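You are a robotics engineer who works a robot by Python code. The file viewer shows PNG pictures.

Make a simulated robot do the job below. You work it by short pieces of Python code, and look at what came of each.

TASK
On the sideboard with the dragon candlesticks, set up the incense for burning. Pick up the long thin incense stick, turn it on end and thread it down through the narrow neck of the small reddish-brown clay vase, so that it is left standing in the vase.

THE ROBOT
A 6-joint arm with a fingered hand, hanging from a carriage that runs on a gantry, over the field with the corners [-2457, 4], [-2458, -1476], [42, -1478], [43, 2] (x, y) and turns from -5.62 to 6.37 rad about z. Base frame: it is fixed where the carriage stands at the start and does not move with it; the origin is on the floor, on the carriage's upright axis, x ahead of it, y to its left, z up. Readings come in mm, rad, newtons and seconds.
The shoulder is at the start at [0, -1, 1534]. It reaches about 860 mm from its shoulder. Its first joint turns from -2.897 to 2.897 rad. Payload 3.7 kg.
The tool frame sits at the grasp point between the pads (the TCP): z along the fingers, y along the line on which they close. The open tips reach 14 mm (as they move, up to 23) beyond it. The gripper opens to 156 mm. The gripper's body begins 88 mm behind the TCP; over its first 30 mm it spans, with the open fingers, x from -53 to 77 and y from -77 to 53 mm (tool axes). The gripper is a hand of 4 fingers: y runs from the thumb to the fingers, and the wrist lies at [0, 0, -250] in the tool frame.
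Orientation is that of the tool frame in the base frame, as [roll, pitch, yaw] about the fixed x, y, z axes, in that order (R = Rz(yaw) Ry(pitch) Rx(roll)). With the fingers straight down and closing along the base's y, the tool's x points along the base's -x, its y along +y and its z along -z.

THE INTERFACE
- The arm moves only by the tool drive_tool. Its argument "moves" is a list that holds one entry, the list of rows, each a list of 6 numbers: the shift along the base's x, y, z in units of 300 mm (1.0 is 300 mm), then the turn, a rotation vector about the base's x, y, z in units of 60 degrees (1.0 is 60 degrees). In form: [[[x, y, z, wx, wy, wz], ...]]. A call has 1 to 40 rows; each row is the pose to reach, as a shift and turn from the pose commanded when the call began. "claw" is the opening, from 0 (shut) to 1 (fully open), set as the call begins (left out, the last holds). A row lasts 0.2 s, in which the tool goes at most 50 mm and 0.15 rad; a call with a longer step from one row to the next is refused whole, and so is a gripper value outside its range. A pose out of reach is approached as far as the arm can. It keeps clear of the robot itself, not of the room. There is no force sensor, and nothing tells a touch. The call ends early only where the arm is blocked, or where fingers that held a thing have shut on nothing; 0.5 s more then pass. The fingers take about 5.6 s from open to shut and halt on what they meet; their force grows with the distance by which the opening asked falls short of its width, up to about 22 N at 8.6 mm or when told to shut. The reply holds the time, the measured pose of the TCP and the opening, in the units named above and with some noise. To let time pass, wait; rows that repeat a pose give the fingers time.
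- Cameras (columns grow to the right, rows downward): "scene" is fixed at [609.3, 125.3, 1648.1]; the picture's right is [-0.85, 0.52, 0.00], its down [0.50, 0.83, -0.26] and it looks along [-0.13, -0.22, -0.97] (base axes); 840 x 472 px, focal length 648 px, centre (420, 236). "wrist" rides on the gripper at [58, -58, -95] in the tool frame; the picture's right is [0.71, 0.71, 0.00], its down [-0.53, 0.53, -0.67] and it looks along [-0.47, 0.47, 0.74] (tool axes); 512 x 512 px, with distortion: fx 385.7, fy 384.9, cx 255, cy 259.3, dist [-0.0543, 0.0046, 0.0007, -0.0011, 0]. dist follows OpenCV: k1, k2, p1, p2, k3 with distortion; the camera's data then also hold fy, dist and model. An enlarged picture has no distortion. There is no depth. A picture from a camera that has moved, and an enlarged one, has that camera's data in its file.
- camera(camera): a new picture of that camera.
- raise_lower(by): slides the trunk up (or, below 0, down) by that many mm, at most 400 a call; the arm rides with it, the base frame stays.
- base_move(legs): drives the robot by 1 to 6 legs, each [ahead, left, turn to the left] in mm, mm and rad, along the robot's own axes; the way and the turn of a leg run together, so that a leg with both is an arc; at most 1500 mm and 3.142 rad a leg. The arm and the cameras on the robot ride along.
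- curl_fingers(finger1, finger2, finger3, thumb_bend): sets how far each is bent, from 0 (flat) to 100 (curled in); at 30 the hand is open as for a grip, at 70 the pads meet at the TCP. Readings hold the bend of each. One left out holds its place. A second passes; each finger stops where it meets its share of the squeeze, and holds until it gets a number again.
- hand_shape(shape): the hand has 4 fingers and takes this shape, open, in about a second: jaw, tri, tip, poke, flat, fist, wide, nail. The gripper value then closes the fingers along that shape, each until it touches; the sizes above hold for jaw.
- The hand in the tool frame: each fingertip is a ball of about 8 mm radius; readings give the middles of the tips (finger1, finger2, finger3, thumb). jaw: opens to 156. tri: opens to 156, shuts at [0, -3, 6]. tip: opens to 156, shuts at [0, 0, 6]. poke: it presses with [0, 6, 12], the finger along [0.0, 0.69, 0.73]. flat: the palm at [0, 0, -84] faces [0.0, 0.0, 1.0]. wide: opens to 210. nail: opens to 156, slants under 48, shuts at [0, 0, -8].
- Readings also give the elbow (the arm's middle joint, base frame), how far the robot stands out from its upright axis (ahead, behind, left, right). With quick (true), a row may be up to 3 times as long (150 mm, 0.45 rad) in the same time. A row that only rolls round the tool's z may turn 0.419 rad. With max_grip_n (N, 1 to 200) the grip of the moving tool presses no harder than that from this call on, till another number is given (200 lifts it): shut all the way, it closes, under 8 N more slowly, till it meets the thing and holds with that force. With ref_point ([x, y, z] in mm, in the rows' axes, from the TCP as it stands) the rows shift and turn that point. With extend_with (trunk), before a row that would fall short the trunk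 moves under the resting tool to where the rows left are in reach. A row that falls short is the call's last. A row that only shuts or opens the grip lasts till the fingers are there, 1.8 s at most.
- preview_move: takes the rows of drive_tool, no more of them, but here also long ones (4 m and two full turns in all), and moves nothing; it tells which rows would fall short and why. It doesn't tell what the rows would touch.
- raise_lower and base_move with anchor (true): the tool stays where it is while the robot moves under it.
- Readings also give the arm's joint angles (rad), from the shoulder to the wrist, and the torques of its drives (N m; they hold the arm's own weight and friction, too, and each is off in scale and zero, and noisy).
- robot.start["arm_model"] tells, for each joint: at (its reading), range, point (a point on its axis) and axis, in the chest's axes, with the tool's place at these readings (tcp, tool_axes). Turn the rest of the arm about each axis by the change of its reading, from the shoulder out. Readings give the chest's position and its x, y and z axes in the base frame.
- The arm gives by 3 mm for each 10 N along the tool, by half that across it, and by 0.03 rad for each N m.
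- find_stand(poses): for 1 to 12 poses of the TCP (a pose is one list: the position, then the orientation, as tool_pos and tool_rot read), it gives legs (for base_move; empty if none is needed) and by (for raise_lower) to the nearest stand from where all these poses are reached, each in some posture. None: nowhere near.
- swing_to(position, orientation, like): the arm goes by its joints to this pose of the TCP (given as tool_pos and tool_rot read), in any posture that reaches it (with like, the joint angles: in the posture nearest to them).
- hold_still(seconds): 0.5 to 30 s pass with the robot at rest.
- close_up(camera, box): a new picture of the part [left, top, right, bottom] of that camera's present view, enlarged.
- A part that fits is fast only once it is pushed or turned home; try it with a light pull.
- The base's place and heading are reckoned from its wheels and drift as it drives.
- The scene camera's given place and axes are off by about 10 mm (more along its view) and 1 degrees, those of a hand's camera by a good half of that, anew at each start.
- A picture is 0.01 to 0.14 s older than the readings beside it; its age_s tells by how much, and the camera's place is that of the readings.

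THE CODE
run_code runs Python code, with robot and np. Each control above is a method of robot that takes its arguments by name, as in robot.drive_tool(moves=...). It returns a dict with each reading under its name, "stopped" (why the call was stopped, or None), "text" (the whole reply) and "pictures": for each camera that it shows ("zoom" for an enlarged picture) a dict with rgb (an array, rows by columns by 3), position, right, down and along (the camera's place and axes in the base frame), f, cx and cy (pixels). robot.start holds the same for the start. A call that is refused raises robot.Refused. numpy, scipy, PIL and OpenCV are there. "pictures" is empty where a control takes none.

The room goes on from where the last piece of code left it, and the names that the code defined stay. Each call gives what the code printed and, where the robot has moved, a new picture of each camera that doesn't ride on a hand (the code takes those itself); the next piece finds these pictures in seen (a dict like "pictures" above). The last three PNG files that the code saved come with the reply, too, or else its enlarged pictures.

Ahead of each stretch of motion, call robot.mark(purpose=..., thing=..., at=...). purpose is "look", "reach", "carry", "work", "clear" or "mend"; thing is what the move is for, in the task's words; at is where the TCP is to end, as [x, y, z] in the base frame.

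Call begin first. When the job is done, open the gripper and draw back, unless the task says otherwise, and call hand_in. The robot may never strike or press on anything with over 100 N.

Request:
begin()

```text
The code runs in /workdir/runs/start0.
time_s: 0.0
tool_pos: [486.5, -140.9, 1126.4]
tool_rot: [-3.139, 0.0, 3.141]
width: 155.8
shape: jaw
bend: [30.0, 30.0, 30.0, 30.0]
fingertips: [[86.5, 0.6, 6.2], [0.0, 86.7, 5.9], [-85.9, 0.2, 5.8], [0.3, -86.0, 6.4]]
joint angles: [0.279, 0.717, 0.0, 1.272, 0.0, -1.988, -1.85]
joint torques: [0.42, 18.32, 0.06, 4.39, -0.13, 0.09, -0.05]
elbow: [239.2, -70.1, 1300.7]
trunk travel left (down, up): [-601.0, 78.0]
robot x, y, heading: [-0.5, -0.7, 0.002]
stands out: [582.0, 94.0, 94.0, 234.0]
chest position: [1.2, -0.1, 1534.6]
chest axes: [[1.0, 0.0, 0.0], [0.0, 1.0, 0.0], [0.0, 0.0, 1.0]]
at 0 s; pictures: scene
```

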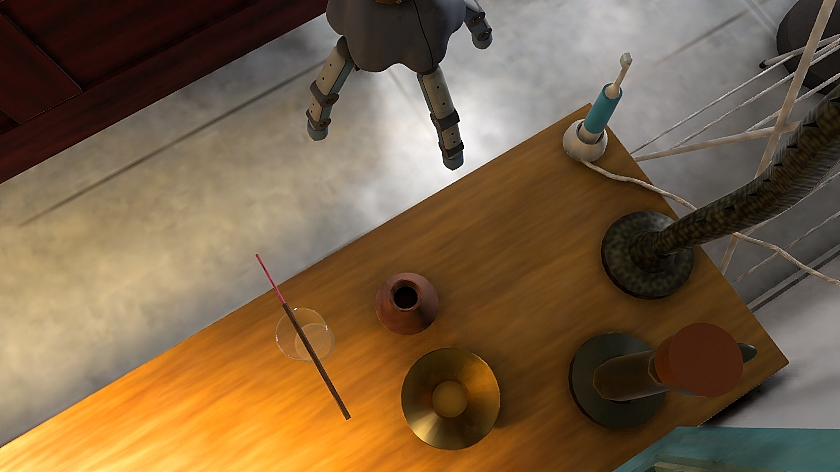

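```python
import json
s=robot.start
for k,v in s.items():
    if k not in('pictures',): print(k, v)
print({k:(v if k!='rgb' else v.shape) for k,v in s['pictures']['scene'].items()})
from PIL import Image
z1=robot.close_up(camera='scene',box=[230,240,390,430])
z2=robot.close_up(camera='scene',box=[350,250,470,350])
w=robot.camera(camera='wrist')
Image.fromarray(z1['pictures']['zoom']['rgb']).save('a.png')
Image.fromarray(z2['pictures']['zoom']['rgb']).save('b.png')
Image.fromarray(w['pictures']['wrist']['rgb']).save('c.png')
for r,n in((z1,'zoom'),(z2,'zoom'),(w,'wrist')):
    print({k:(v if k!='rgb' else v.shape) for k,v in r['pictures'][n].items()})
```

```text
stopped None
text time_s: 0.0
tool_pos: [486.5, -140.9, 1126.4]
tool_rot: [-3.139, 0.0, 3.141]
width: 155.8
shape: jaw
bend: [30.0, 30.0, 30.0, 30.0]
fingertips: [[86.5, 0.6, 6.2], [0.0, 86.7, 5.9], [-85.9, 0.2, 5.8], [0.3, -86.0, 6.4]]
joint angles: [0.279, 0.717, 0.0, 1.272, 0.0, -1.988, -1.85]
joint torques: [0.42, 18.32, 0.06, 4.39, -0.13, 0.09, -0.05]
elbow: [239.2, -70.1, 1300.7]
trunk travel left (down, up): [-601.0, 78.0]
robot x, y, heading: [-0.5, -0.7, 0.002]
stands out: [582.0, 94.0, 94.0, 234.0]
chest position: [1.2, -0.1, 1534.6]
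chest axes: [[1.0, 0.0, 0.0], [0.0, 1.0, 0.0], [0.0, 0.0, 1.0]]
time_s 0.0
tool_pos [486.5, -140.9, 1126.4]
tool_rot [-3.139, 0.0, 3.141]
width 155.8
shape jaw
bend [30.0, 30.0, 30.0, 30.0]
fingertips [[86.5, 0.6, 6.2], [0.0, 86.7, 5.9], [-85.9, 0.2, 5.8], [0.3, -86.0, 6.4]]
joint angles [0.279, 0.717, 0.0, 1.272, 0.0, -1.988, -1.85]
joint torques [0.42, 18.32, 0.06, 4.39, -0.13, 0.09, -0.05]
elbow [239.2, -70.1, 1300.7]
trunk travel left (down, up) [-601.0, 78.0]
robot x, y, heading [-0.5, -0.7, 0.002]
stands out [582.0, 94.0, 94.0, 234.0]
chest position [1.2, -0.1, 1534.6]
chest axes [[1.0, 0.0, 0.0], [0.0, 1.0, 0.0], [0.0, 0.0, 1.0]]
arm_model {'at': [0.27908, 0.71681, 0.0, 1.272, -0.00035, -1.9888, -1.84953], 'range': [[-2.86234, 2.86234], [-1.15192, 2.16421], [0.0, 0.0], [0.03491, 2.56563], [-1.46608, 1.46608], [-2.00713, 2.00713], [-3.00197, 3.00197]], 'point': [[0.0, 0.0, 98.4], [0.0, 0.0, 0.0], [64.3, -18.4, -76.7], [239.8, -68.7, -232.8], [422.6, -121.1, -186.8], [486.8, -139.4, -157.1], [486.8, -139.5, -227.1]], 'axis': [[0.0, 0.0, -1.0], [-0.2754, -0.9613, 0.0], [0.0, 0.0, 0.0], [-0.2754, -0.9613, 0.0], [0.3902, -0.1118, -0.9139], [-0.2751, -0.9614, 0.0001], [0.0, -0.0001, -1.0]], 'slides': [False, False, False, False, False, False, False], 'tcp': [486.8, -139.5, -407.4], 'tool_axes': [[-1.0, 0.0, 0.0], [0.0, 1.0, -0.0001], [0.0, -0.0001, -1.0]]}
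{'position': array([ 609.3,  125.3, 1648.1]), 'right': array([-0.8544,  0.5196,  0.    ]), 'down': array([ 0.5022,  0.8257, -0.2569]), 'along': array([-0.1335, -0.2195, -0.9664]), 'f': 648.4, 'cx': 420.0, 'cy': 236.0, 'age_s': 0.119, 'rgb': (472, 840, 3)}
{'position': array([ 609.3,  125.3, 1648.1]), 'right': array([-0.8544,  0.5196,  0.    ]), 'down': array([ 0.5022,  0.8257, -0.2569]), 'along': array([-0.1335, -0.2195, -0.9664]), 'f': 1610.8, 'cx': 693.3, 'cy': -9.9, 'age_s': 0.119, 'rgb': (472, 840, 3)}
{'position': array([ 609.3,  125.3, 1648.1]), 'right': array([-0.8544,  0.5196,  0.    ]), 'down': array([ 0.5022,  0.8257, -0.2569]), 'along': array([-0.1335, -0.2195, -0.9664]), 'f': 3060.5, 'cx': 467.2, 'cy': -66.1, 'age_s': 0.119, 'rgb': (472, 840, 3)}
{'position': array([ 429.6, -197.6, 1222.5]), 'right': array([-0.7074,  0.7068,  0.0017]), 'down': array([0.5265, 0.5253, 0.6685]), 'along': array([ 0.4715,  0.4738, -0.7437]), 'f': 385.7, 'cx': 255.0, 'cy': 259.3, 'fy': 384.9, 'dist': array([-0.0543,  0.0046,  0.0007, -0.0011,  0.    ]), 'model': 'radial', 'age_s': 0.114, 'rgb': (512, 512, 3)}
at 0 s; pictures: a.png, b.png, c.png
```

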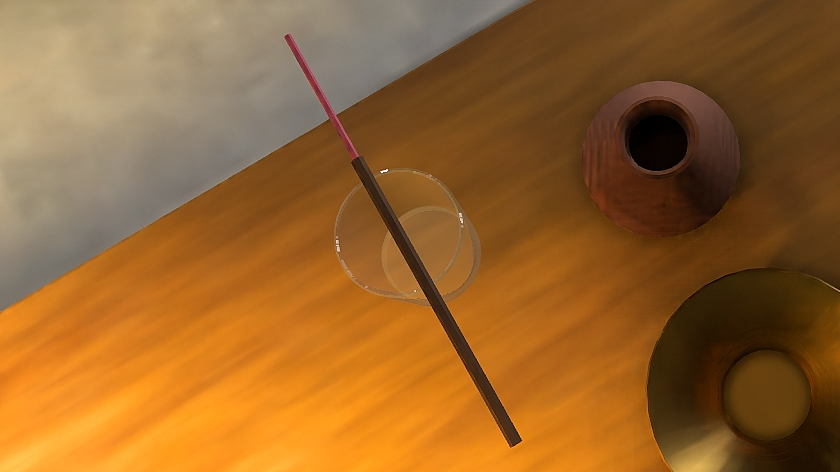

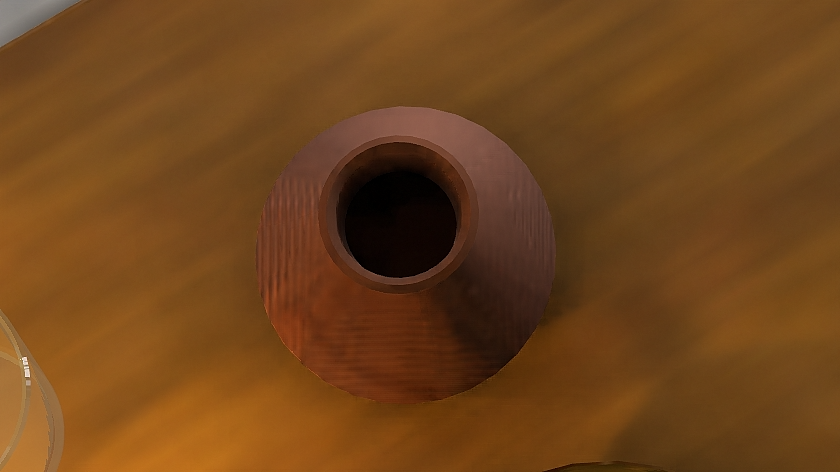

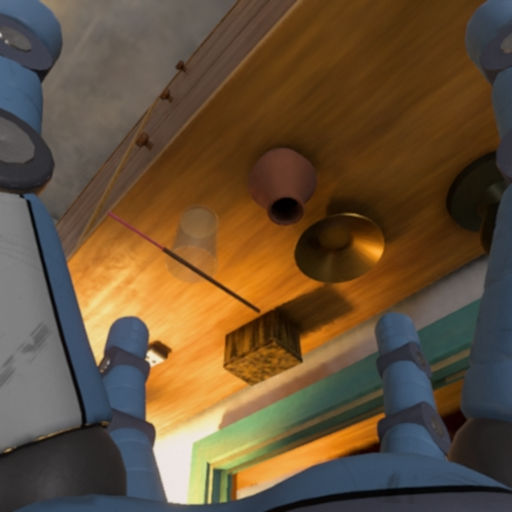

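```python
P={}
P['s0']=robot.start['pictures']['scene'];P['s1']=z1['pictures']['zoom'];P['s2']=z2['pictures']['zoom'];P['w0']=w['pictures']['wrist']
def zoom(cam,box,name,fn=None):
    r=robot.close_up(camera=cam,box=box)
    P[name]=r['pictures']['zoom']
    Image.fromarray(P[name]['rgb']).save(fn or name+'.png')
    print(name,{k:(v if k!='rgb' else v.shape) for k,v in P[name].items()})
zoom('wrist',[100,170,270,340],'w1')
zoom('wrist',[235,135,335,235],'w2')
zoom('wrist',[150,195,240,285],'w3')
```

```text
w1 {'position': array([ 429.6, -197.6, 1222.5]), 'right': array([-0.7074,  0.7068,  0.0017]), 'down': array([0.5265, 0.5253, 0.6685]), 'along': array([ 0.4715,  0.4738, -0.7437]), 'f': 1147.2, 'cx': 466.5, 'cy': 269.2, 'age_s': 0.114, 'rgb': (512, 512, 3)}
w2 {'position': array([ 429.6, -197.6, 1222.5]), 'right': array([-0.7074,  0.7068,  0.0017]), 'down': array([0.5265, 0.5253, 0.6685]), 'along': array([ 0.4715,  0.4738, -0.7437]), 'f': 1948.2, 'cx': 102.7, 'cy': 635.1, 'age_s': 0.114, 'rgb': (512, 512, 3)}
w3 {'position': array([ 429.6, -197.6, 1222.5]), 'right': array([-0.7074,  0.7068,  0.0017]), 'down': array([0.5265, 0.5253, 0.6685]), 'along': array([ 0.4715,  0.4738, -0.7437]), 'f': 2179.0, 'cx': 596.4, 'cy': 365.8, 'age_s': 0.114, 'rgb': (512, 512, 3)}
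at 0 s; pictures: w1.png, w2.png, w3.png
```

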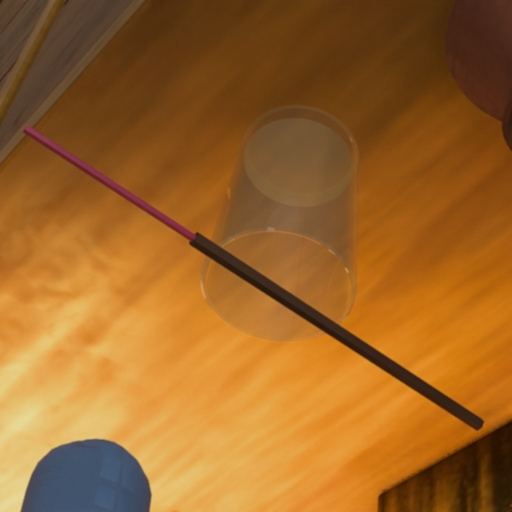

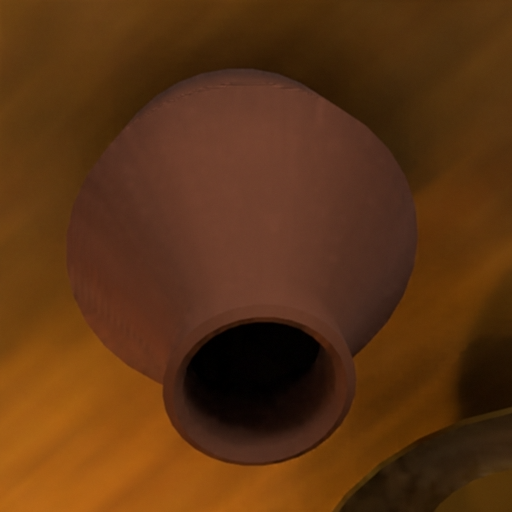

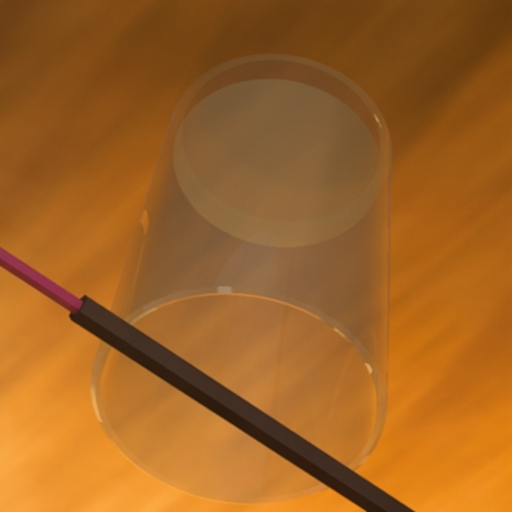

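```python
import cv2
from scipy.spatial.transform import Rotation as Rot
def ray(p,u,v):
    if 'dist' in p:
        K=np.array([[p['f'],0,p['cx']],[0,p['fy'],p['cy']],[0,0,1]])
        x,y=cv2.undistortPoints(np.array([[[u,v]]],float),K,np.array(p['dist'])).ravel()
    else: x,y=(u-p['cx'])/p['f'],(v-p['cy'])/p['f']
    d=np.array(p['along'])+x*np.array(p['right'])+y*np.array(p['down'])
    return np.array(p['position'],float),d/np.linalg.norm(d)
def proj(p,X):
    d=np.array(X,float)-p['position'];z=d@p['along'];x=d@p['right']/z;y=d@p['down']/z
    if 'dist' in p:
        k1,k2,p1,p2,k3=p['dist'];r2=x*x+y*y;k=1+k1*r2+k2*r2*r2
        x,y=x*k+2*p1*x*y+p2*(r2+2*x*x),y*k+p1*(r2+2*y*y)+2*p2*x*y
        return np.array([p['cx']+p['f']*x,p['cy']+p['fy']*y])
    return np.array([p['cx']+p['f']*x,p['cy']+p['f']*y])
def tri(*rays):
    A=np.zeros((3,3));b=np.zeros(3)
    for o,d in rays:
        M=np.eye(3)-np.outer(d,d);A+=M;b+=M@o
    X=np.linalg.solve(A,b)
    return X,[round(float(np.linalg.norm(np.cross(X-o,d))),1) for o,d in rays]
def onz(r,z):
    o,d=r;return o+d*(z-o[2])/d[2]
np.set_printoptions(precision=3,suppress=True)
print('pink',tri(ray(P['s1'],287,35),ray(P['w1'],26,130)))
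print('joint',tri(ray(P['s1'],357,160),ray(P['w1'],195,239)))
print('tip',tri(ray(P['s1'],516,444),ray(P['w1'],480,425)))
print('mouth',tri(ray(P['s2'],399,214),ray(P['w2'],259.5,385)))
print('glass top',tri(ray(P['s1'],399,233),ray(P['w3'],239,396)))
print('glass bot',tri(ray(P['s1'],431,255),ray(P['w3'],280,145)))
for t in s['fingertips']:
    X=np.array(s['tool_pos'])+Rot.from_euler('xyz',s['tool_rot']).apply(t)
    print(X,proj(P['s0'],X),proj(P['w0'],X))
zoom('scene',[290,0,510,180],'s3')
```

```text
pink (array([ 688.954, -135.886,  897.706]), [9.9, 9.9])
joint (array([690.105, -65.272, 894.859]), [10.0, 10.0])
tip (array([691.168,  87.122, 892.853]), [9.8, 9.8])
mouth (array([564.397,  -0.994, 880.258]), [10.0, 10.0])
glass top (array([690.737, -25.736, 889.249]), [10.3, 10.3])
glass bot (array([691.763, -24.667, 799.373]), [11.5, 11.5])
[ 400.    -140.265 1120.198] [464.399  30.771] [507.614  37.704]
[ 486.551  -54.216 1120.275] [433.292 150.897] [391.057 341.832]
[ 572.4   -140.766 1120.6  ] [299.258 119.799] [117.667 342.22 ]
[ 486.149 -226.916 1120.223] [336.475   2.943] [ 1.267 35.317]
s3 {'position': array([ 609.3,  125.3, 1648.1]), 'right': array([-0.854,  0.52 ,  0.   ]), 'down': array([ 0.502,  0.826, -0.257]), 'along': array([-0.134, -0.22 , -0.966]), 'f': 1700.3, 'cx': 472.4, 'cy': 618.8, 'age_s': 0.119, 'rgb': (472, 840, 3)}
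at 0 s; pictures: s3.png
```

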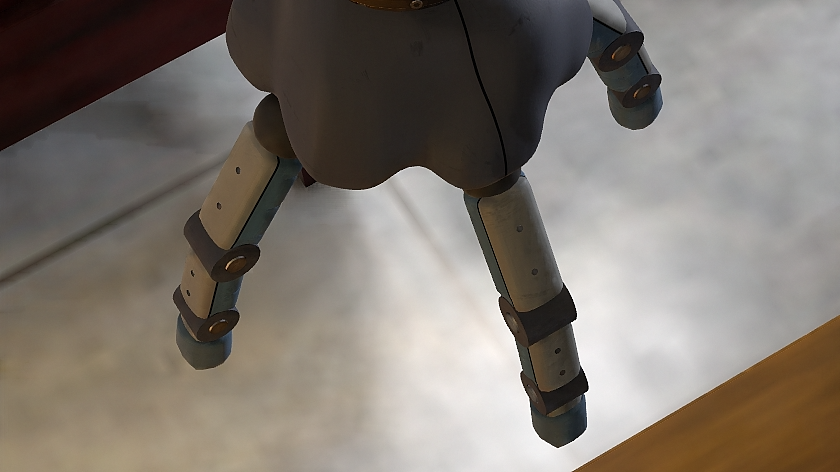

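```python
zoom('scene',[540,0,840,300],'s4')
zoom('scene',[380,280,800,472],'s5')
zoom('wrist',[256,0,512,300],'w4')
```

```text
s4 {'position': array([ 609.3,  125.3, 1648.1]), 'right': array([-0.854,  0.52 ,  0.   ]), 'down': array([ 0.502,  0.826, -0.257]), 'along': array([-0.134, -0.22 , -0.966]), 'f': 1020.2, 'cx': 179.2, 'cy': 371.3, 'age_s': 0.119, 'rgb': (472, 840, 3)}
s5 {'position': array([ 609.3,  125.3, 1648.1]), 'right': array([-0.854,  0.52 ,  0.   ]), 'down': array([ 0.502,  0.826, -0.257]), 'along': array([-0.134, -0.22 , -0.966]), 'f': 1296.8, 'cx': 80.0, 'cy': 0.0, 'age_s': 0.119, 'rgb': (472, 840, 3)}
w4 {'position': array([ 429.6, -197.6, 1222.5]), 'right': array([-0.707,  0.707,  0.002]), 'down': array([0.526, 0.525, 0.668]), 'along': array([ 0.471,  0.474, -0.744]), 'f': 624.6, 'cx': 66.8, 'cy': 444.3, 'age_s': 0.114, 'rgb': (512, 512, 3)}
at 0 s; pictures: s4.png, s5.png, w4.png
```

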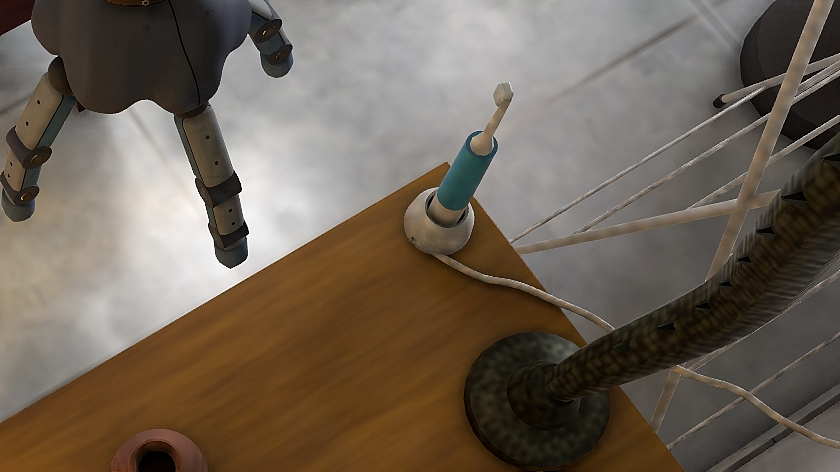

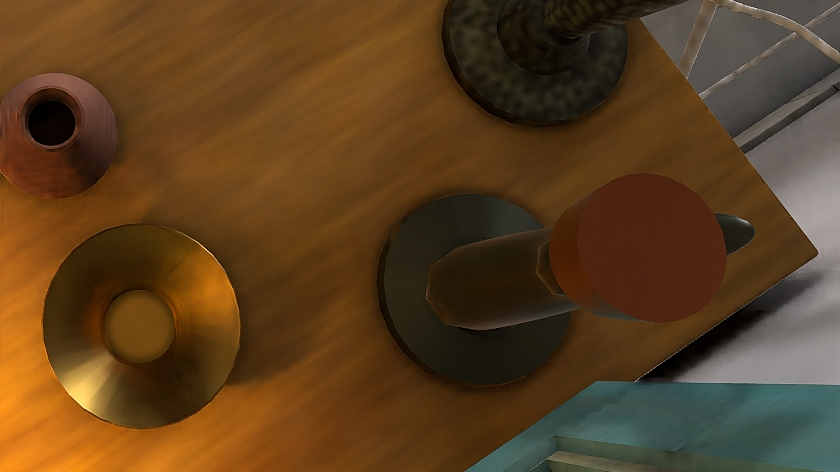

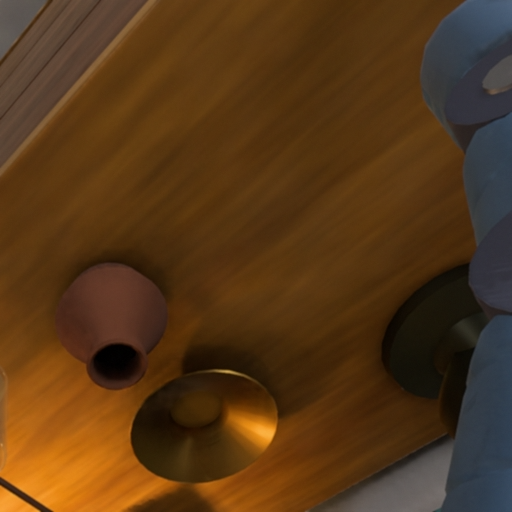

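```python
zoom('wrist',[80,295,180,395],'w5')
zoom('wrist',[350,295,450,395],'w6')
zoom('scene',[300,370,400,440],'s6')
```

```text
w5 {'position': array([ 429.6, -197.6, 1222.5]), 'right': array([-0.707,  0.707,  0.002]), 'down': array([0.526, 0.525, 0.668]), 'along': array([ 0.471,  0.474, -0.744]), 'f': 1923.8, 'cx': 886.8, 'cy': -177.9, 'age_s': 0.114, 'rgb': (512, 512, 3)}
w6 {'position': array([ 429.6, -197.6, 1222.5]), 'right': array([-0.707,  0.707,  0.002]), 'down': array([0.526, 0.525, 0.668]), 'along': array([ 0.471,  0.474, -0.744]), 'f': 1898.4, 'cx': -469.9, 'cy': -174.1, 'age_s': 0.114, 'rgb': (512, 512, 3)}
s6 {'position': array([ 609.3,  125.3, 1648.1]), 'right': array([-0.854,  0.52 ,  0.   ]), 'down': array([ 0.502,  0.826, -0.257]), 'along': array([-0.134, -0.22 , -0.966]), 'f': 4372.1, 'cx': 892.0, 'cy': -903.5, 'age_s': 0.119, 'rgb': (472, 840, 3)}
at 0 s; pictures: w5.png, w6.png, s6.png
```

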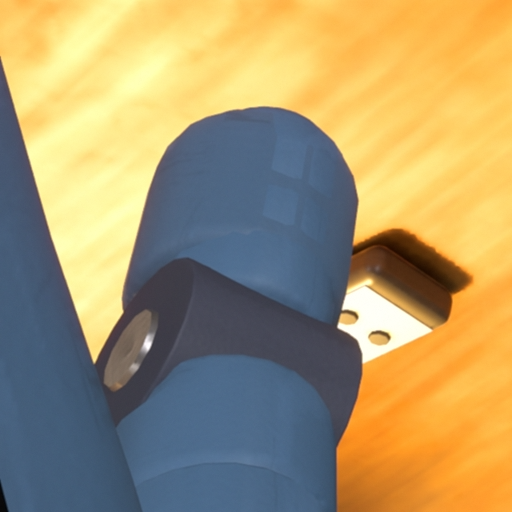

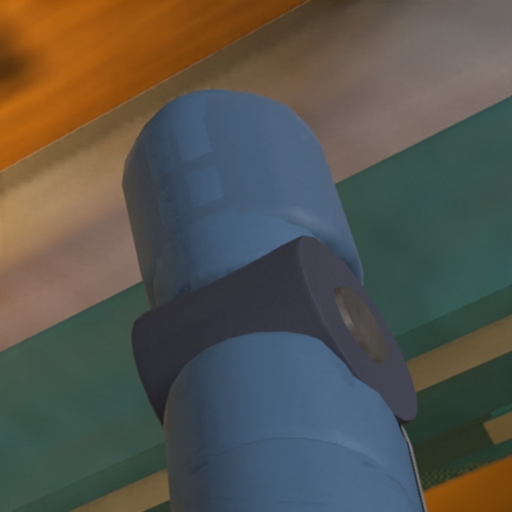

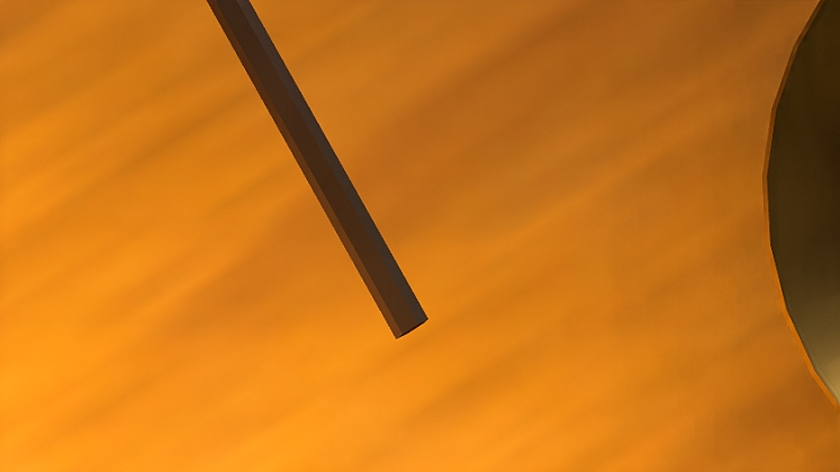

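```python
from scipy.optimize import least_squares
def camR(p): 
    M=np.array([p['right'],p['down'],p['along']],float).T
    U,_,Vt=np.linalg.svd(M);return U@Vt
def corr(p,e,e2=None):
    R=camR(p);q=dict(p);pos=np.array(p['position'],float)+R@e[:3];R=R@Rot.from_rotvec(e[3:]).as_matrix()
    if e2 is not None: pos=pos+e2[:3];R=Rot.from_rotvec(e2[3:]).as_matrix()@R
    q['position']=pos;q['right'],q['down'],q['along']=R.T;return q
def tips(r):
    return np.array(r['tool_pos'])+Rot.from_euler('xyz',r['tool_rot']).apply(r['fingertips'])
T0=tips(s)
KNOWN={'f1_0':T0[0],'f2_0':T0[1],'f3_0':T0[2]}
POSE={k:0 for k in P if k[0]=='w'}
# picture, point, u, v, sigma(mm)
OBS=[('s1','pink',287,35,.4),('w1','pink',26,130,.4),('s1','joint',357,160,.5),('w1','joint',195,239,.5),('s6','tip',412,328,.4),('w1','tip',480,425,.5),
('s2','mouth',399,214,.3),('w2','mouth',259.5,385,.5),('s1','gtop',399,233,.6),('w3','gtop',239,398,1),
('s5','bowl',141,326,1),('w4','bowl',204,428,1.5),
('s3','f1_0',635,103,1.2),('s3','f2_0',559,420,1.2),('s3','f3_0',204,343,1.2),('w5','f3_0',256,208,1),('w6','f2_0',224,190,1)]
def BA(extra=None,verbose=True):
    names=sorted({o[1] for o in OBS if o[1] not in KNOWN});nP=max(POSE.values())+1
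    X0=[tri(*[ray(P[o[0]],o[2],o[3]) for o in OBS if o[1]==n])[0] for n in names]
    x0=np.concatenate([np.zeros(12+6*nP),np.ravel(X0)])
    def un(x):
        pts=dict(KNOWN);pts.update({n:x[12+6*nP+3*i:15+6*nP+3*i] for i,n in enumerate(names)})
        cams={k:(corr(P[k],x[:6]) if k[0]=='s' else corr(P[k],x[6:12],x[12+6*POSE[k]:18+6*POSE[k]])) for k in {o[0] for o in OBS}}
        return pts,cams
    def f(x):
        pts,cams=un(x);r=[]
        for k,n,u,v,sg in OBS:
            c=cams[k];z=(pts[n]-c['position'])@c['along']
            r+=list((proj(c,pts[n])-[u,v])*z/c['f']/sg)
        r+=list(x[:6]/[8,8,14,.014,.014,.014])+list(x[6:12]/[4,4,7,.008,.008,.008])+list(x[12:12+6*nP]/np.tile([.5,.5,.5,.002,.002,.002],nP))
        r+=[(pts['pink'][2]-pts['tip'][2])/.5,(pts['joint'][2]-pts['tip'][2])/.5]
        if extra: r+=extra(pts,cams,x)
        return np.array(r)
    sol=least_squares(f,x0,x_scale='jac');pts,cams=un(sol.x)
    sd=np.sqrt(np.diag(np.linalg.inv(sol.jac.T@sol.jac)))
    if verbose:
        print('cost',2*sol.cost,'scene',sol.x[:6],'wrist',sol.x[6:12],sd[6:12])
        for i,n in enumerate(names): print(n,pts[n],sd[12+6*nP+3*i:15+6*nP+3*i])
        print([(o[0],o[1],np.round(sol.fun[2*i:2*i+2],1).tolist()) for i,o in enumerate(OBS) if np.abs(sol.fun[2*i:2*i+2]).max()>1.3])
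    return sol.x,pts,cams
E,PT,CAM=BA()
S0=corr(P['s0'],E[:6])
ZT=795
for n,uv in dict(cornerF=(590,103),cornerB=(789,365),edge=(0,447),tooth=(585,143),cand1=(646,255),cand2=(618,380)).items(): print(n,onz(ray(S0,*uv),ZT))
for z in (950,1000,1050): print('tooth top',onz(ray(S0,627,57),z))
for z in (1100,1200,1300): print('cand1',onz(ray(S0,838,125),z))
for z in (1050,1100): print('cand2',onz(ray(S0,705,360),z))
for z in (600,900,1100): print('rack',onz(ray(S0,830,0),z),onz(ray(S0,640,158),z))
```

```text
cost 7.684772475978878 scene [-6.865 -4.98   2.199  0.007 -0.019  0.01 ] wrist [-3.106  2.286 -5.081 -0.     0.001  0.005] [1.445 1.415 1.511 0.006 0.006 0.005]
bowl [586.306 114.118 839.034] [2.475 3.566 5.687]
gtop [695.918 -37.419 899.762] [2.881 2.01  4.483]
joint [695.633 -76.618 904.338] [2.841 1.763 4.248]
mouth [570.31  -13.58  893.508] [1.781 1.94  3.955]
pink [ 695.572 -146.869  904.566] [2.904 1.647 4.261]
tip [695.687  73.196 904.472] [2.882 2.839 4.259]
[]
cornerF [ 194.896 -129.93   795.   ]
cornerB [194.53  304.458 795.   ]
edge [1102.958 -135.164  795.   ]
tooth [236.842 -83.143 795.   ]
cand1 [261.842  92.517 795.   ]
cand2 [390.603 205.781 795.   ]
tooth top [ 198.395 -110.868  950.   ]
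tooth top [ 228.082  -94.518 1000.   ]
tooth top [ 257.768  -78.168 1050.   ]
cand1 [ 168.085   95.06  1100.   ]
cand1 [ 249.27    99.094 1200.   ]
cand1 [ 330.454  103.128 1300.   ]
cand2 [ 380.298  205.791 1050.   ]
cand2 [ 399.726  198.369 1100.   ]
rack [-391.155 -122.802  600.   ] [ 87.373 -56.35  600.   ]
rack [-103.682  -54.068  900.   ] [237.766  -6.652 900.   ]
rack [  87.967   -8.245 1100.   ] [ 338.027   26.48  1100.   ]
at 0 s; pictures: none, as the robot has not moved
```

```python
zoom('scene',[700,0,840,140],'s7')
zoom('scene',[620,100,840,330],'s8')
im=Image.fromarray(P['s0']['rgb'][:, 560:]).resize((840,1416),Image.LANCZOS)
a=(np.asarray(im)/255.)**0.6*255
Image.fromarray(a.astype(np.uint8)).save('big.png')
```

```text
s7 {'position': array([ 609.3,  125.3, 1648.1]), 'right': array([-0.854,  0.52 ,  0.   ]), 'down': array([ 0.502,  0.826, -0.257]), 'along': array([-0.134, -0.22 , -0.966]), 'f': 2186.1, 'cx': -576.0, 'cy': 795.7, 'age_s': 0.119, 'rgb': (472, 840, 3)}
s8 {'position': array([ 609.3,  125.3, 1648.1]), 'right': array([-0.854,  0.52 ,  0.   ]), 'down': array([ 0.502,  0.826, -0.257]), 'along': array([-0.134, -0.22 , -0.966]), 'f': 1330.6, 'cx': -21.9, 'cy': 279.1, 'age_s': 0.119, 'rgb': (472, 840, 3)}
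at 0 s; pictures: s7.png, s8.png, big.png
```

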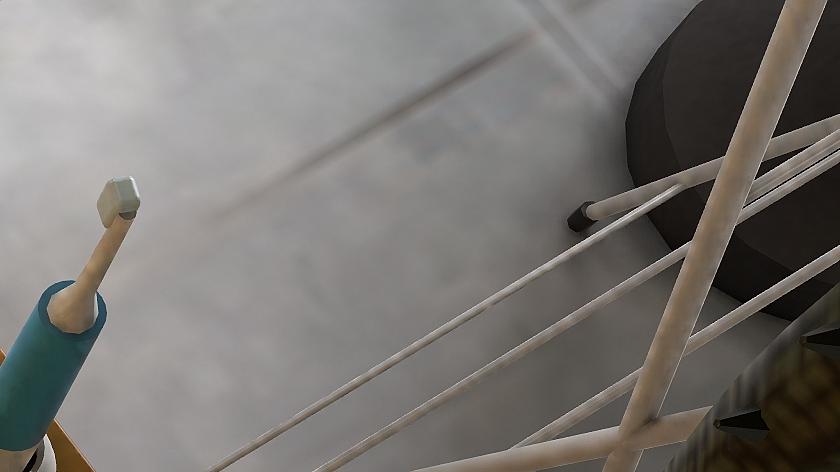

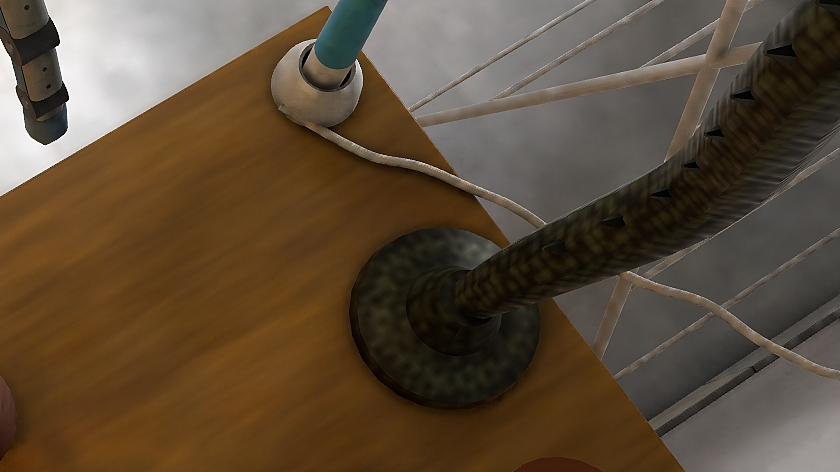

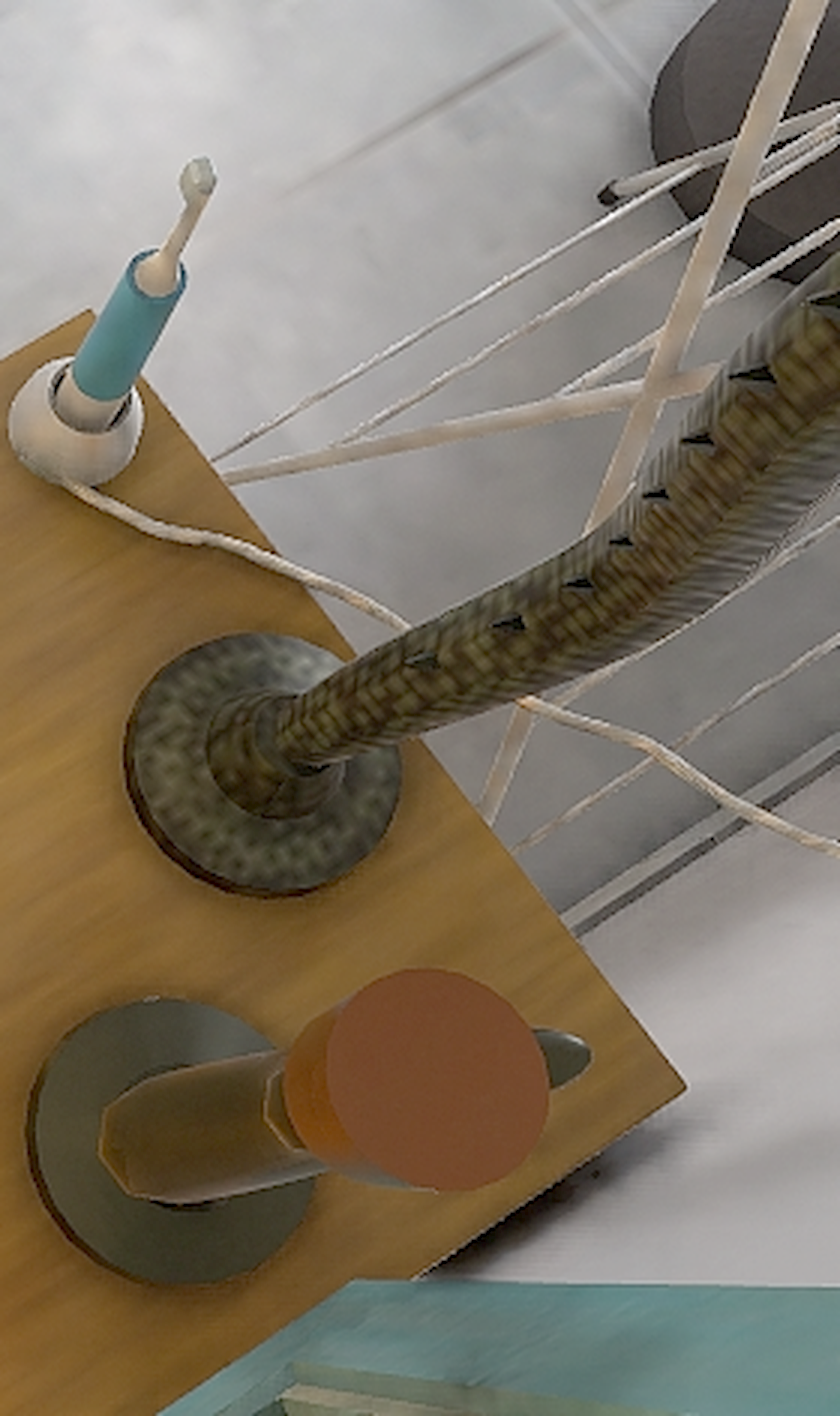

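```python
S7=corr(P['s7'],E[:6]);S8=corr(P['s8'],E[:6])
ff=onz(ray(S7,580,218),10);print('far foot',ff)
o,d1=ray(S8,420,121);_,d2=ray(S8,712,60);n=np.cross(d1,d2)
xn=o[0]-(n[1]*(ff[1]-o[1])+n[2]*(10-o[2]))/n[0];print('near plane x',xn)
def onx(r,x): o,d=r;return o+d*(x-o[0])/d[0]
print('cross',onx(ray(S8,712,60),xn),'top seen',onx(ray(S7,806,0),xn),'low',onx(ray(S8,598,355),xn))
AM=s['arm_model'];AT=np.array(AM['at']);RNG=np.array(AM['range']);AP=np.array(AM['point']);AX=np.array(AM['axis'])
IDX=[0,1,3,4,5,6]
def fk(q,ch):
    R=np.eye(3);t=np.zeros(3);pts=[]
    for i in range(7):
        pts.append(R@AP[i]+t)
        if i==2: continue
        Ri=Rot.from_rotvec(AX[i]/np.linalg.norm(AX[i])*(q[i]-AT[i])).as_matrix()
        t=t+R@(AP[i]-Ri@AP[i]);R=R@Ri
    return R@np.array(AM['tcp'])+t+ch,R@np.array(AM['tool_axes']).T,np.array(pts)+ch
def ik(p,R,ch,q0=AT):
    def f(x):
        q=np.zeros(7);q[IDX]=x;pp,RR,_=fk(q,ch)
        return np.r_[pp-p,300*Rot.from_matrix(RR@R.T).as_rotvec()]
    x0=np.clip(np.array(q0)[IDX],RNG[IDX,0]+1e-3,RNG[IDX,1]-1e-3)
    so=least_squares(f,x0,bounds=(RNG[IDX,0],RNG[IDX,1]));q=np.zeros(7);q[IDX]=so.x
    return q,np.linalg.norm(so.fun),fk(q,ch)[2]
CD=np.array([1,-1,0])/2**.5  # camera side of the tool
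PD=np.array([1,1,0])/2**.5
def toolR(z,c):
    z=np.array(z,float);z/=np.linalg.norm(z);c=np.array(c,float);c-=z*(c@z);c/=np.linalg.norm(c)
    return np.array([c,np.cross(z,c),z]).T@np.array([CD,PD,[0,0,1]])
OBST={'tooth':([240,-85,808],[240,-85,1020],15),'cand1':([262,95,808],[262,95,1500],45),'cand2':([392,205,808],[392,205,1060],45)}
def clear(pts,tcp):
    ch=[pts[1],pts[3],pts[4],pts[5],pts[5]+(tcp-pts[5])*.65]
    A=np.concatenate([np.linspace(a,b,20) for a,b in zip(ch,ch[1:])])
    return {k:int(np.linalg.norm(A[:,None]-np.linspace(a,b,40)[None],axis=2).min()-r) for k,(a,b,r) in OBST.items()}
for b in (30,35,40,45):
  for cy in (-80,-150):
    for cz in (1400,1350,1300):
        R=toolR([np.sin(np.radians(b)),0,-np.cos(np.radians(b))],[0,1,0]);p=np.array([696,38,904.5])-8*R[:,2]
        q,e,pts=ik(p,R,np.array([40,cy,cz]),[0,.5,0,.8,0,-1,.5])
        if e<1: print(b,cy,cz,q,pts[3],pts[5],clear(pts,p))
```

```text
far foot [-663.54  -198.248   10.   ]
near plane x -84.13760776449419
cross [-84.138  33.512 684.415] top seen [-84.138 -49.49  920.294] low [-84.138 196.695 237.404]
30 -80 1400 [-0.245  0.906  0.     0.453  0.183 -0.84   0.862] [ 320.111   -9.948 1218.203] [ 566.811   38.1   1128.172] {'tooth': 211, 'cand1': 70, 'cand2': 170}
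30 -80 1350 [-0.259  0.836  0.     0.791  0.287 -1.101  0.754] [ 306.216   -9.539 1148.545] [ 566.819   38.103 1128.177] {'tooth': 148, 'cand1': 67, 'cand2': 153}
30 -80 1300 [-0.282  0.859  0.     0.937  0.468 -1.258  0.582] [ 308.857   -2.22  1104.845] [ 566.833   38.105 1128.184] {'tooth': 120, 'cand1': 61, 'cand2': 138}
30 -150 1350 [-0.384  0.989  0.     0.468  0.324 -0.94   0.858] [ 320.733  -36.421 1192.81 ] [ 566.811   38.1   1128.172] {'tooth': 181, 'cand1': 99, 'cand2': 168}
30 -150 1300 [-0.405  0.966  0.     0.71   0.494 -1.142  0.685] [ 315.042  -32.137 1136.049] [ 566.825   38.104 1128.18 ] {'tooth': 131, 'cand1': 93, 'cand2': 153}
35 -80 1400 [-0.259  0.78   0.     0.666  0.222 -0.84   0.833] [ 294.916  -12.374 1183.519] [ 547.81    38.101 1116.063] {'tooth': 172, 'cand1': 67, 'cand2': 154}
35 -80 1350 [-0.272  0.749  0.     0.92   0.317 -1.054  0.732] [ 287.339  -10.961 1125.33 ] [ 547.818   38.103 1116.068] {'tooth': 122, 'cand1': 63, 'cand2': 142}
35 -80 1300 [-0.294  0.777  0.     1.059  0.485 -1.207  0.57 ] [ 291.665   -3.835 1082.554] [ 547.83    38.106 1116.076] {'tooth': 98, 'cand1': 58, 'cand2': 129}
35 -150 1350 [-0.406  0.869  0.     0.678  0.393 -0.937  0.802] [ 298.825  -38.617 1157.586] [ 547.813   38.102 1116.064] {'tooth': 141, 'cand1': 92, 'cand2': 150}
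35 -150 1300 [-0.426  0.876  0.     0.857  0.553 -1.103  0.637] [ 297.922  -33.067 1109.678] [ 547.825   38.105 1116.073] {'tooth': 103, 'cand1': 86, 'cand2': 138}
40 -80 1400 [-0.272  0.697  0.     0.778  0.245 -0.781  0.821] [ 275.857  -14.298 1162.357] [ 529.936   38.101 1102.343] {'tooth': 147, 'cand1': 64, 'cand2': 142}
40 -80 1350 [-0.283  0.675  0.     1.012  0.33  -0.983  0.727] [ 269.954  -12.998 1106.995] [ 529.943   38.104 1102.348] {'tooth': 101, 'cand1': 61, 'cand2': 133}
40 -80 1300 [-0.303  0.702  0.     1.155  0.475 -1.138  0.584] [ 274.755   -6.654 1063.505] [ 529.953   38.105 1102.357] {'tooth': 80, 'cand1': 56, 'cand2': 123}
40 -150 1400 [-0.41   0.871  0.     0.42   0.318 -0.611  0.92 ] [ 298.847  -37.467 1208.287] [ 529.93    38.098 1102.337] {'tooth': 187, 'cand1': 91, 'cand2': 150}
40 -150 1350 [-0.425  0.785  0.     0.797  0.43  -0.883  0.778] [ 281.157  -40.974 1134.648] [ 529.939   38.102 1102.345] {'tooth': 114, 'cand1': 86, 'cand2': 138}
40 -150 1300 [-0.442  0.798  0.     0.965  0.576 -1.041  0.622] [ 281.759  -35.452 1088.219] [ 529.95    38.105 1102.354] {'tooth': 79, 'cand1': 81, 'cand2': 127}
45 -80 1400 [-0.283  0.632  0.     0.844  0.26  -0.694  0.82 ] [ 259.784  -16.102 1146.955] [ 513.325   38.101 1087.116] {'tooth': 130, 'cand1': 61, 'cand2': 133}
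45 -80 1350 [-0.293  0.611  0.     1.074  0.333 -0.894  0.733] [ 253.873  -15.383 1092.119] [ 513.331   38.103 1087.122] {'tooth': 86, 'cand1': 58, 'cand2': 127}
45 -80 1300 [-0.31   0.634  0.     1.226  0.452 -1.054  0.609] [ 258.348  -10.08  1047.305] [ 513.339   38.105 1087.13 ] {'tooth': 66, 'cand1': 54, 'cand2': 119}
45 -150 1400 [-0.428  0.779  0.     0.551  0.355 -0.563  0.902] [ 279.74   -40.623 1183.249] [ 513.32    38.099 1087.111] {'tooth': 158, 'cand1': 85, 'cand2': 138}
45 -150 1350 [-0.44   0.717  0.     0.874  0.449 -0.803  0.773] [ 265.587  -43.65  1117.149] [ 513.328   38.102 1087.119] {'tooth': 93, 'cand1': 82, 'cand2': 130}
45 -150 1300 [-0.457  0.729  0.     1.046  0.577 -0.963  0.629] [ 266.371  -38.8   1070.196] [ 513.337   38.105 1087.129] {'tooth': 58, 'cand1': 77, 'cand2': 120}
at 0 s; pictures: none, as the robot has not moved
```

```python
from scipy.spatial.transform import Slerp
OBST['tooth']=([248,-80,808],[248,-82,1030],12)
LAST=dict(s)
def pose(r=None):
    r=r or LAST;return np.array(r['tool_pos'],float),Rot.from_euler('xyz',r['tool_rot']).as_matrix()
def ease(n,a=.25):
    t=np.linspace(0,1,2001);v=np.minimum(1,np.minimum(t,1-t)/a+.15);c=np.cumsum(v);c=(c-c[0])/(c[-1]-c[0])
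    return np.interp(np.arange(1,n+1)/n,t,c)
def line(p0,R0,p1,R1,n,ctrl=None):
    sl=Slerp([0,1],Rot.from_matrix([R0,R1]));c=(p0+p1)/2 if ctrl is None else np.array(ctrl,float)
    return [((1-u)**2*p0+2*u*(1-u)*c+u*u*p1,sl(min(u,1)).as_matrix()) for u in ease(n)]
def rows(path,p0,R0):
    return [[[float(v) for v in np.r_[(p-p0)/300,Rot.from_matrix(R@R0.T).as_rotvec()/(np.pi/3)]] for p,R in path]]
def sim(path,ch,q,every=3):
    for i,(p,R) in enumerate(path):
        q,e,pts=ik(p,R,np.array(ch,float),q)
        if i%every==0 or i==len(path)-1 or e>.5: print(i,p.round(),q.round(2),round(e,1),pts[3].round(),clear(pts,p))
    return q
b=np.radians(30);ZG=np.array([np.sin(b),0,-np.cos(b)]);RG=toolR(ZG,[0,1,0])
pG=np.array([695.6,38,904.5])-8*ZG;pPre=pG-50*ZG
p0,R0=pose();pA=np.array([600,-85,1138.])
pathA=line(p0,R0,pA,RG,22)
q=sim(pathA,[0,0,1534],AT)
print('after base');q=sim(line(pA,RG,pPre+[0,0,184],RG,6),[40,-150,1534],q)
print('lowered');q=sim(line(pPre,RG,pG,RG,4),[40,-150,1350],q)
for az in (45,58):
    print('az',az);ZF=np.array([np.cos(np.radians(az)),np.sin(np.radians(az)),0]);RF=toolR(ZF,[0,0,1]);pF=np.array([570,-14,893+185+25])-8*ZF
    pL=pG+[0,0,70]
    q2=sim(line(pG,RG,pL,RG,3)+line(pL,RG,pF,RF,18,ctrl=[690,30,1150])+line(pF,RF,pF-[0,0,100],RF,4),[40,-150,1350],q)
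print(robot.preview_move(moves=rows(pathA,p0,R0))['text'])
```

```text
0 [ 488. -140. 1127.] [ 0.28  0.72  0.    1.27  0.02 -1.98 -1.83] 0.0 [ 240.  -69. 1302.] {'tooth': 260, 'cand1': 118, 'cand2': 345}
3 [ 499. -135. 1128.] [ 0.27  0.74  0.    1.23  0.19 -1.96 -1.75] 0.0 [ 246.  -68. 1307.] {'tooth': 265, 'cand1': 116, 'cand2': 347}
6 [ 518. -125. 1130.] [ 0.25  0.77  0.    1.18  0.51 -1.9  -1.66] 0.0 [ 254.  -63. 1315.] {'tooth': 273, 'cand1': 110, 'cand2': 348}
9 [ 537. -116. 1132.] [ 0.2   0.81  0.    1.1   0.95 -1.83 -1.66] 0.0 [ 266.  -54. 1327.] {'tooth': 286, 'cand1': 100, 'cand2': 346}
10 [ 543. -113. 1132.] [ 0.18  0.85  0.    1.03  1.2  -1.8  -1.76] 1.9 [ 275.  -49. 1338.] {'tooth': 298, 'cand1': 95, 'cand2': 344}
11 [ 550. -110. 1133.] [ 0.17  0.84  0.    1.07  1.25 -1.79 -1.66] 5.9 [ 272.  -46. 1334.] {'tooth': 294, 'cand1': 92, 'cand2': 341}
12 [ 556. -107. 1133.] [ 0.15  0.83  0.    1.11  1.29 -1.78 -1.56] 9.8 [ 270.  -42. 1330.] {'tooth': 291, 'cand1': 89, 'cand2': 338}
13 [ 562. -104. 1134.] [ 0.14  0.81  0.    1.15  1.31 -1.76 -1.43] 13.6 [ 267.  -37. 1325.] {'tooth': 287, 'cand1': 85, 'cand2': 333}
14 [ 568. -101. 1135.] [ 0.12  0.79  0.    1.2   1.31 -1.74 -1.28] 17.3 [ 264.  -32. 1320.] {'tooth': 283, 'cand1': 81, 'cand2': 328}
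15 [ 575.  -97. 1135.] [ 0.1   0.77  0.    1.25  1.28 -1.71 -1.1 ] 20.8 [ 260.  -26. 1315.] {'tooth': 278, 'cand1': 76, 'cand2': 321}
16 [ 581.  -94. 1136.] [ 0.08  0.74  0.    1.3   1.2  -1.67 -0.87] 23.8 [ 255.  -21. 1308.] {'tooth': 272, 'cand1': 71, 'cand2': 314}
17 [ 587.  -91. 1137.] [ 0.06  0.71  0.    1.34  1.07 -1.63 -0.6 ] 25.7 [ 248.  -16. 1301.] {'tooth': 266, 'cand1': 66, 'cand2': 307}
18 [ 592.  -89. 1137.] [ 0.05  0.69  0.    1.37  0.9  -1.59 -0.32] 25.8 [ 242.  -13. 1294.] {'tooth': 260, 'cand1': 63, 'cand2': 302}
19 [ 596.  -87. 1138.] [ 0.05  0.66  0.    1.38  0.71 -1.56 -0.06] 24.6 [ 236.  -13. 1288.] {'tooth': 255, 'cand1': 64, 'cand2': 299}
20 [ 598.  -86. 1138.] [ 0.07  0.64  0.    1.39  0.5  -1.53  0.19] 22.7 [ 230.  -15. 1283.] {'tooth': 249, 'cand1': 67, 'cand2': 298}
21 [ 600.  -85. 1138.] [ 0.3   0.7   0.    1.26 -0.9  -1.38  1.42] 0.0 [ 235.  -72. 1297.] {'tooth': 255, 'cand1': 122, 'cand2': 322}
after base
0 [ 607.  -73. 1138.] [-0.03  0.6   0.    1.48 -0.97 -1.57  1.78] 6.6 [ 262. -144. 1275.] {'tooth': 240, 'cand1': 193, 'cand2': 317}
1 [ 620.  -48. 1138.] [-0.07  0.64  0.    1.43 -0.88 -1.57  1.73] 17.7 [ 270. -133. 1283.] {'tooth': 246, 'cand1': 183, 'cand2': 308}
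2 [ 633.  -23. 1138.] [-0.12  0.67  0.    1.38 -0.7  -1.56  1.59] 29.4 [ 276. -122. 1289.] {'tooth': 251, 'cand1': 172, 'cand2': 301}
3 [ 647.    2. 1139.] [-0.41  0.77  0.    1.1   0.86 -1.3   0.31] 0.0 [ 280.  -44. 1316.] {'tooth': 278, 'cand1': 89, 'cand2': 286}
5 [ 667.   38. 1139.] [-0.44  0.87  0.    0.9   0.66 -1.22  0.54] 0.0 [ 294.  -29. 1341.] {'tooth': 307, 'cand1': 81, 'cand2': 279}
lowered
0 [671.  38. 946.] [-0.43  0.87  0.    0.85  0.58 -1.18  0.62] 0.0 [ 297.  -32. 1159.] {'tooth': 134, 'cand1': 85, 'cand2': 154}
3 [692.  38. 911.] [-0.38  0.98  0.    0.48  0.33 -0.94  0.86] 0.0 [ 320.  -36. 1192.] {'tooth': 170, 'cand1': 98, 'cand2': 167}
az 45
0 [692.  38. 932.] [-0.39  0.96  0.    0.61  0.39 -1.05  0.79] 0.0 [ 316.  -36. 1184.] {'tooth': 162, 'cand1': 96, 'cand2': 169}
3 [692.  38. 987.] [-0.4   0.96  0.    0.82  0.56 -1.23  0.62] 0.0 [ 315.  -33. 1185.] {'tooth': 164, 'cand1': 93, 'cand2': 183}
6 [ 688.   34. 1030.] [-0.19  0.88  0.    1.12 -0.53 -1.38  1.62] 0.0 [ 319.  -97. 1161.] {'tooth': 137, 'cand1': 154, 'cand2': 264}
9 [ 674.   27. 1076.] [-0.    0.91  0.    1.21 -1.28 -1.12  2.43] 0.0 [ 330. -149. 1170.] {'tooth': 162, 'cand1': 199, 'cand2': 280}
12 [ 650.   15. 1103.] [ 0.12  0.78  0.    1.45 -1.39 -0.84  2.7 ] 0.0 [ 303. -181. 1134.] {'tooth': 142, 'cand1': 224, 'cand2': 282}
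15 [ 615.    1. 1113.] [ 0.23  0.57  0.    1.65 -1.31 -0.56  2.8 ] 0.0 [ 248. -198. 1084.] {'tooth': 115, 'cand1': 243, 'cand2': 276}
18 [ 577.  -15. 1107.] [ 0.31  0.35  0.    1.74 -1.19 -0.29  2.79] 0.0 [ 183. -195. 1043.] {'tooth': 117, 'cand1': 255, 'cand2': 267}
21 [ 564.  -20. 1083.] [ 0.32  0.27  0.    1.69 -1.14 -0.17  2.7 ] 0.0 [ 158. -190. 1032.] {'tooth': 119, 'cand1': 249, 'cand2': 262}
24 [ 564.  -20. 1003.] [ 0.32  0.25  0.    1.36 -1.11 -0.02  2.39] 0.0 [ 152. -187. 1030.] {'tooth': 118, 'cand1': 249, 'cand2': 262}
az 58
0 [692.  38. 932.] [-0.39  0.96  0.    0.61  0.39 -1.05  0.79] 0.0 [ 316.  -36. 1184.] {'tooth': 162, 'cand1': 96, 'cand2': 169}
3 [692.  38. 987.] [-0.4   0.97  0.    0.81  0.55 -1.23  0.62] 0.0 [ 315.  -33. 1186.] {'tooth': 164, 'cand1': 93, 'cand2': 184}
6 [ 688.   34. 1030.] [-0.16  0.93  0.    1.05 -0.68 -1.36  1.72] 0.0 [ 329. -103. 1174.] {'tooth': 154, 'cand1': 161, 'cand2': 269}
9 [ 674.   26. 1076.] [ 0.02  0.99  0.    1.06 -1.34 -1.06  2.39] 0.0 [ 343. -156. 1192.] {'tooth': 189, 'cand1': 204, 'cand2': 287}
12 [ 650.   15. 1103.] [ 0.15  0.89  0.    1.22 -1.47 -0.74  2.62] 1.9 [ 323. -194. 1165.] {'tooth': 178, 'cand1': 230, 'cand2': 294}
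13 [ 640.   11. 1109.] [ 0.19  0.84  0.    1.27 -1.47 -0.63  2.65] 3.1 [ 311. -203. 1150.] {'tooth': 169, 'cand1': 238, 'cand2': 294}
14 [ 629.    6. 1112.] [ 0.23  0.78  0.    1.33 -1.47 -0.52  2.69] 2.0 [ 297. -211. 1134.] {'tooth': 160, 'cand1': 244, 'cand2': 293}
15 [ 616.    0. 1113.] [ 0.27  0.72  0.    1.37 -1.46 -0.42  2.72] 0.0 [ 282. -218. 1119.] {'tooth': 153, 'cand1': 250, 'cand2': 291}
18 [ 578.  -16. 1107.] [ 0.36  0.54  0.    1.43 -1.42 -0.14  2.71] 0.0 [ 232. -223. 1077.] {'tooth': 137, 'cand1': 263, 'cand2': 285}
21 [ 566.  -21. 1083.] [ 0.39  0.48  0.    1.34 -1.41 -0.04  2.61] 0.0 [ 215. -221. 1066.] {'tooth': 135, 'cand1': 265, 'cand2': 281}
24 [ 566.  -21. 1003.] [ 0.39  0.52  0.    0.87 -1.4   0.03  2.18] 0.0 [ 225. -226. 1074.] {'tooth': 139, 'cand1': 265, 'cand2': 280}
would fall short: row 12, 13, 14, 15, 16, 17, 18, 19, 20, 21, 22 (row 12: the arm can't take that pose from this posture; short by 9.0 mm and 0.14 rad; another posture of the arm reaches the last pose; with extend_with the robot looks for a place from which the rows are in reach)
fingertips at the last pose, as now bent (base frame): [[656.0, -23.0, 1163.0], [656.0, -145.0, 1164.0], [551.0, -145.0, 1103.0], [551.0, -23.0, 1102.0]]
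at 0 s; pictures: scene
```

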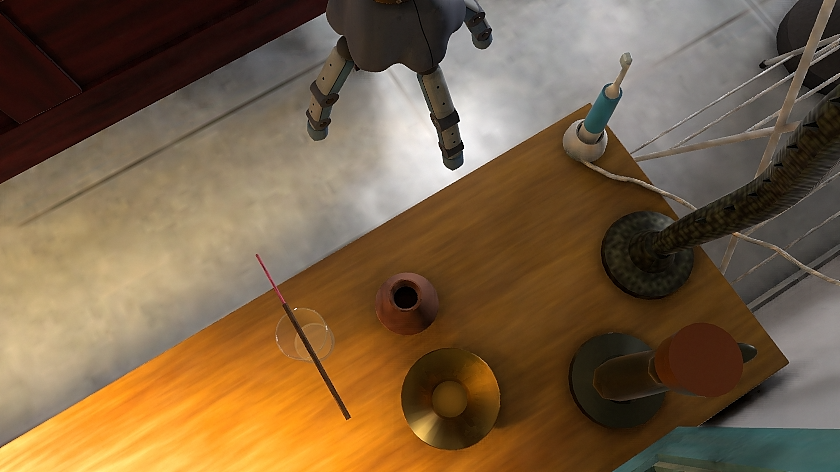

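```python
robot.mark(purpose='reach',thing='incense stick',at=[float(v) for v in pG.round()])
LAST=robot.base_move(legs=[[40,-150,0]]);print(LAST['text']);R1=dict(LAST)
def snap(cam,name,save=True):
    r=robot.camera(camera=cam);P[name]=r['pictures'][cam]
    if save: Image.fromarray(P[name]['rgb']).save(name+'.png')
    return r
r=snap('wrist','wA');print(r['text'])
```

```text
time_s: 1.6
tool_pos: [525.9, -291.5, 1127.9]
tool_rot: [-3.139, 0.0, 3.141]
width: 155.8
shape: jaw
bend: [30.0, 30.0, 30.0, 30.0]
fingertips: [[86.5, 0.6, 6.2], [0.0, 86.7, 5.9], [-85.9, 0.2, 5.8], [0.3, -86.0, 6.4]]
joint angles: [0.279, 0.717, 0.0, 1.272, 0.0, -1.99, -1.85]
joint torques: [1.25, 18.01, -0.38, 4.87, -0.31, 0.11, -0.02]
elbow: [277.4, -222.0, 1300.4]
trunk travel left (down, up): [-601.0, 78.0]
robot x, y, heading: [41.0, -149.6, 0.004]
stands out: [582.0, 94.0, 94.0, 234.0]
chest position: [39.3, -150.3, 1533.6]
chest axes: [[1.0, -0.0001, 0.0], [0.0001, 1.0, 0.0], [0.0, 0.0, 1.0]]
taken
at 2 s; pictures: scene, wA.png
```

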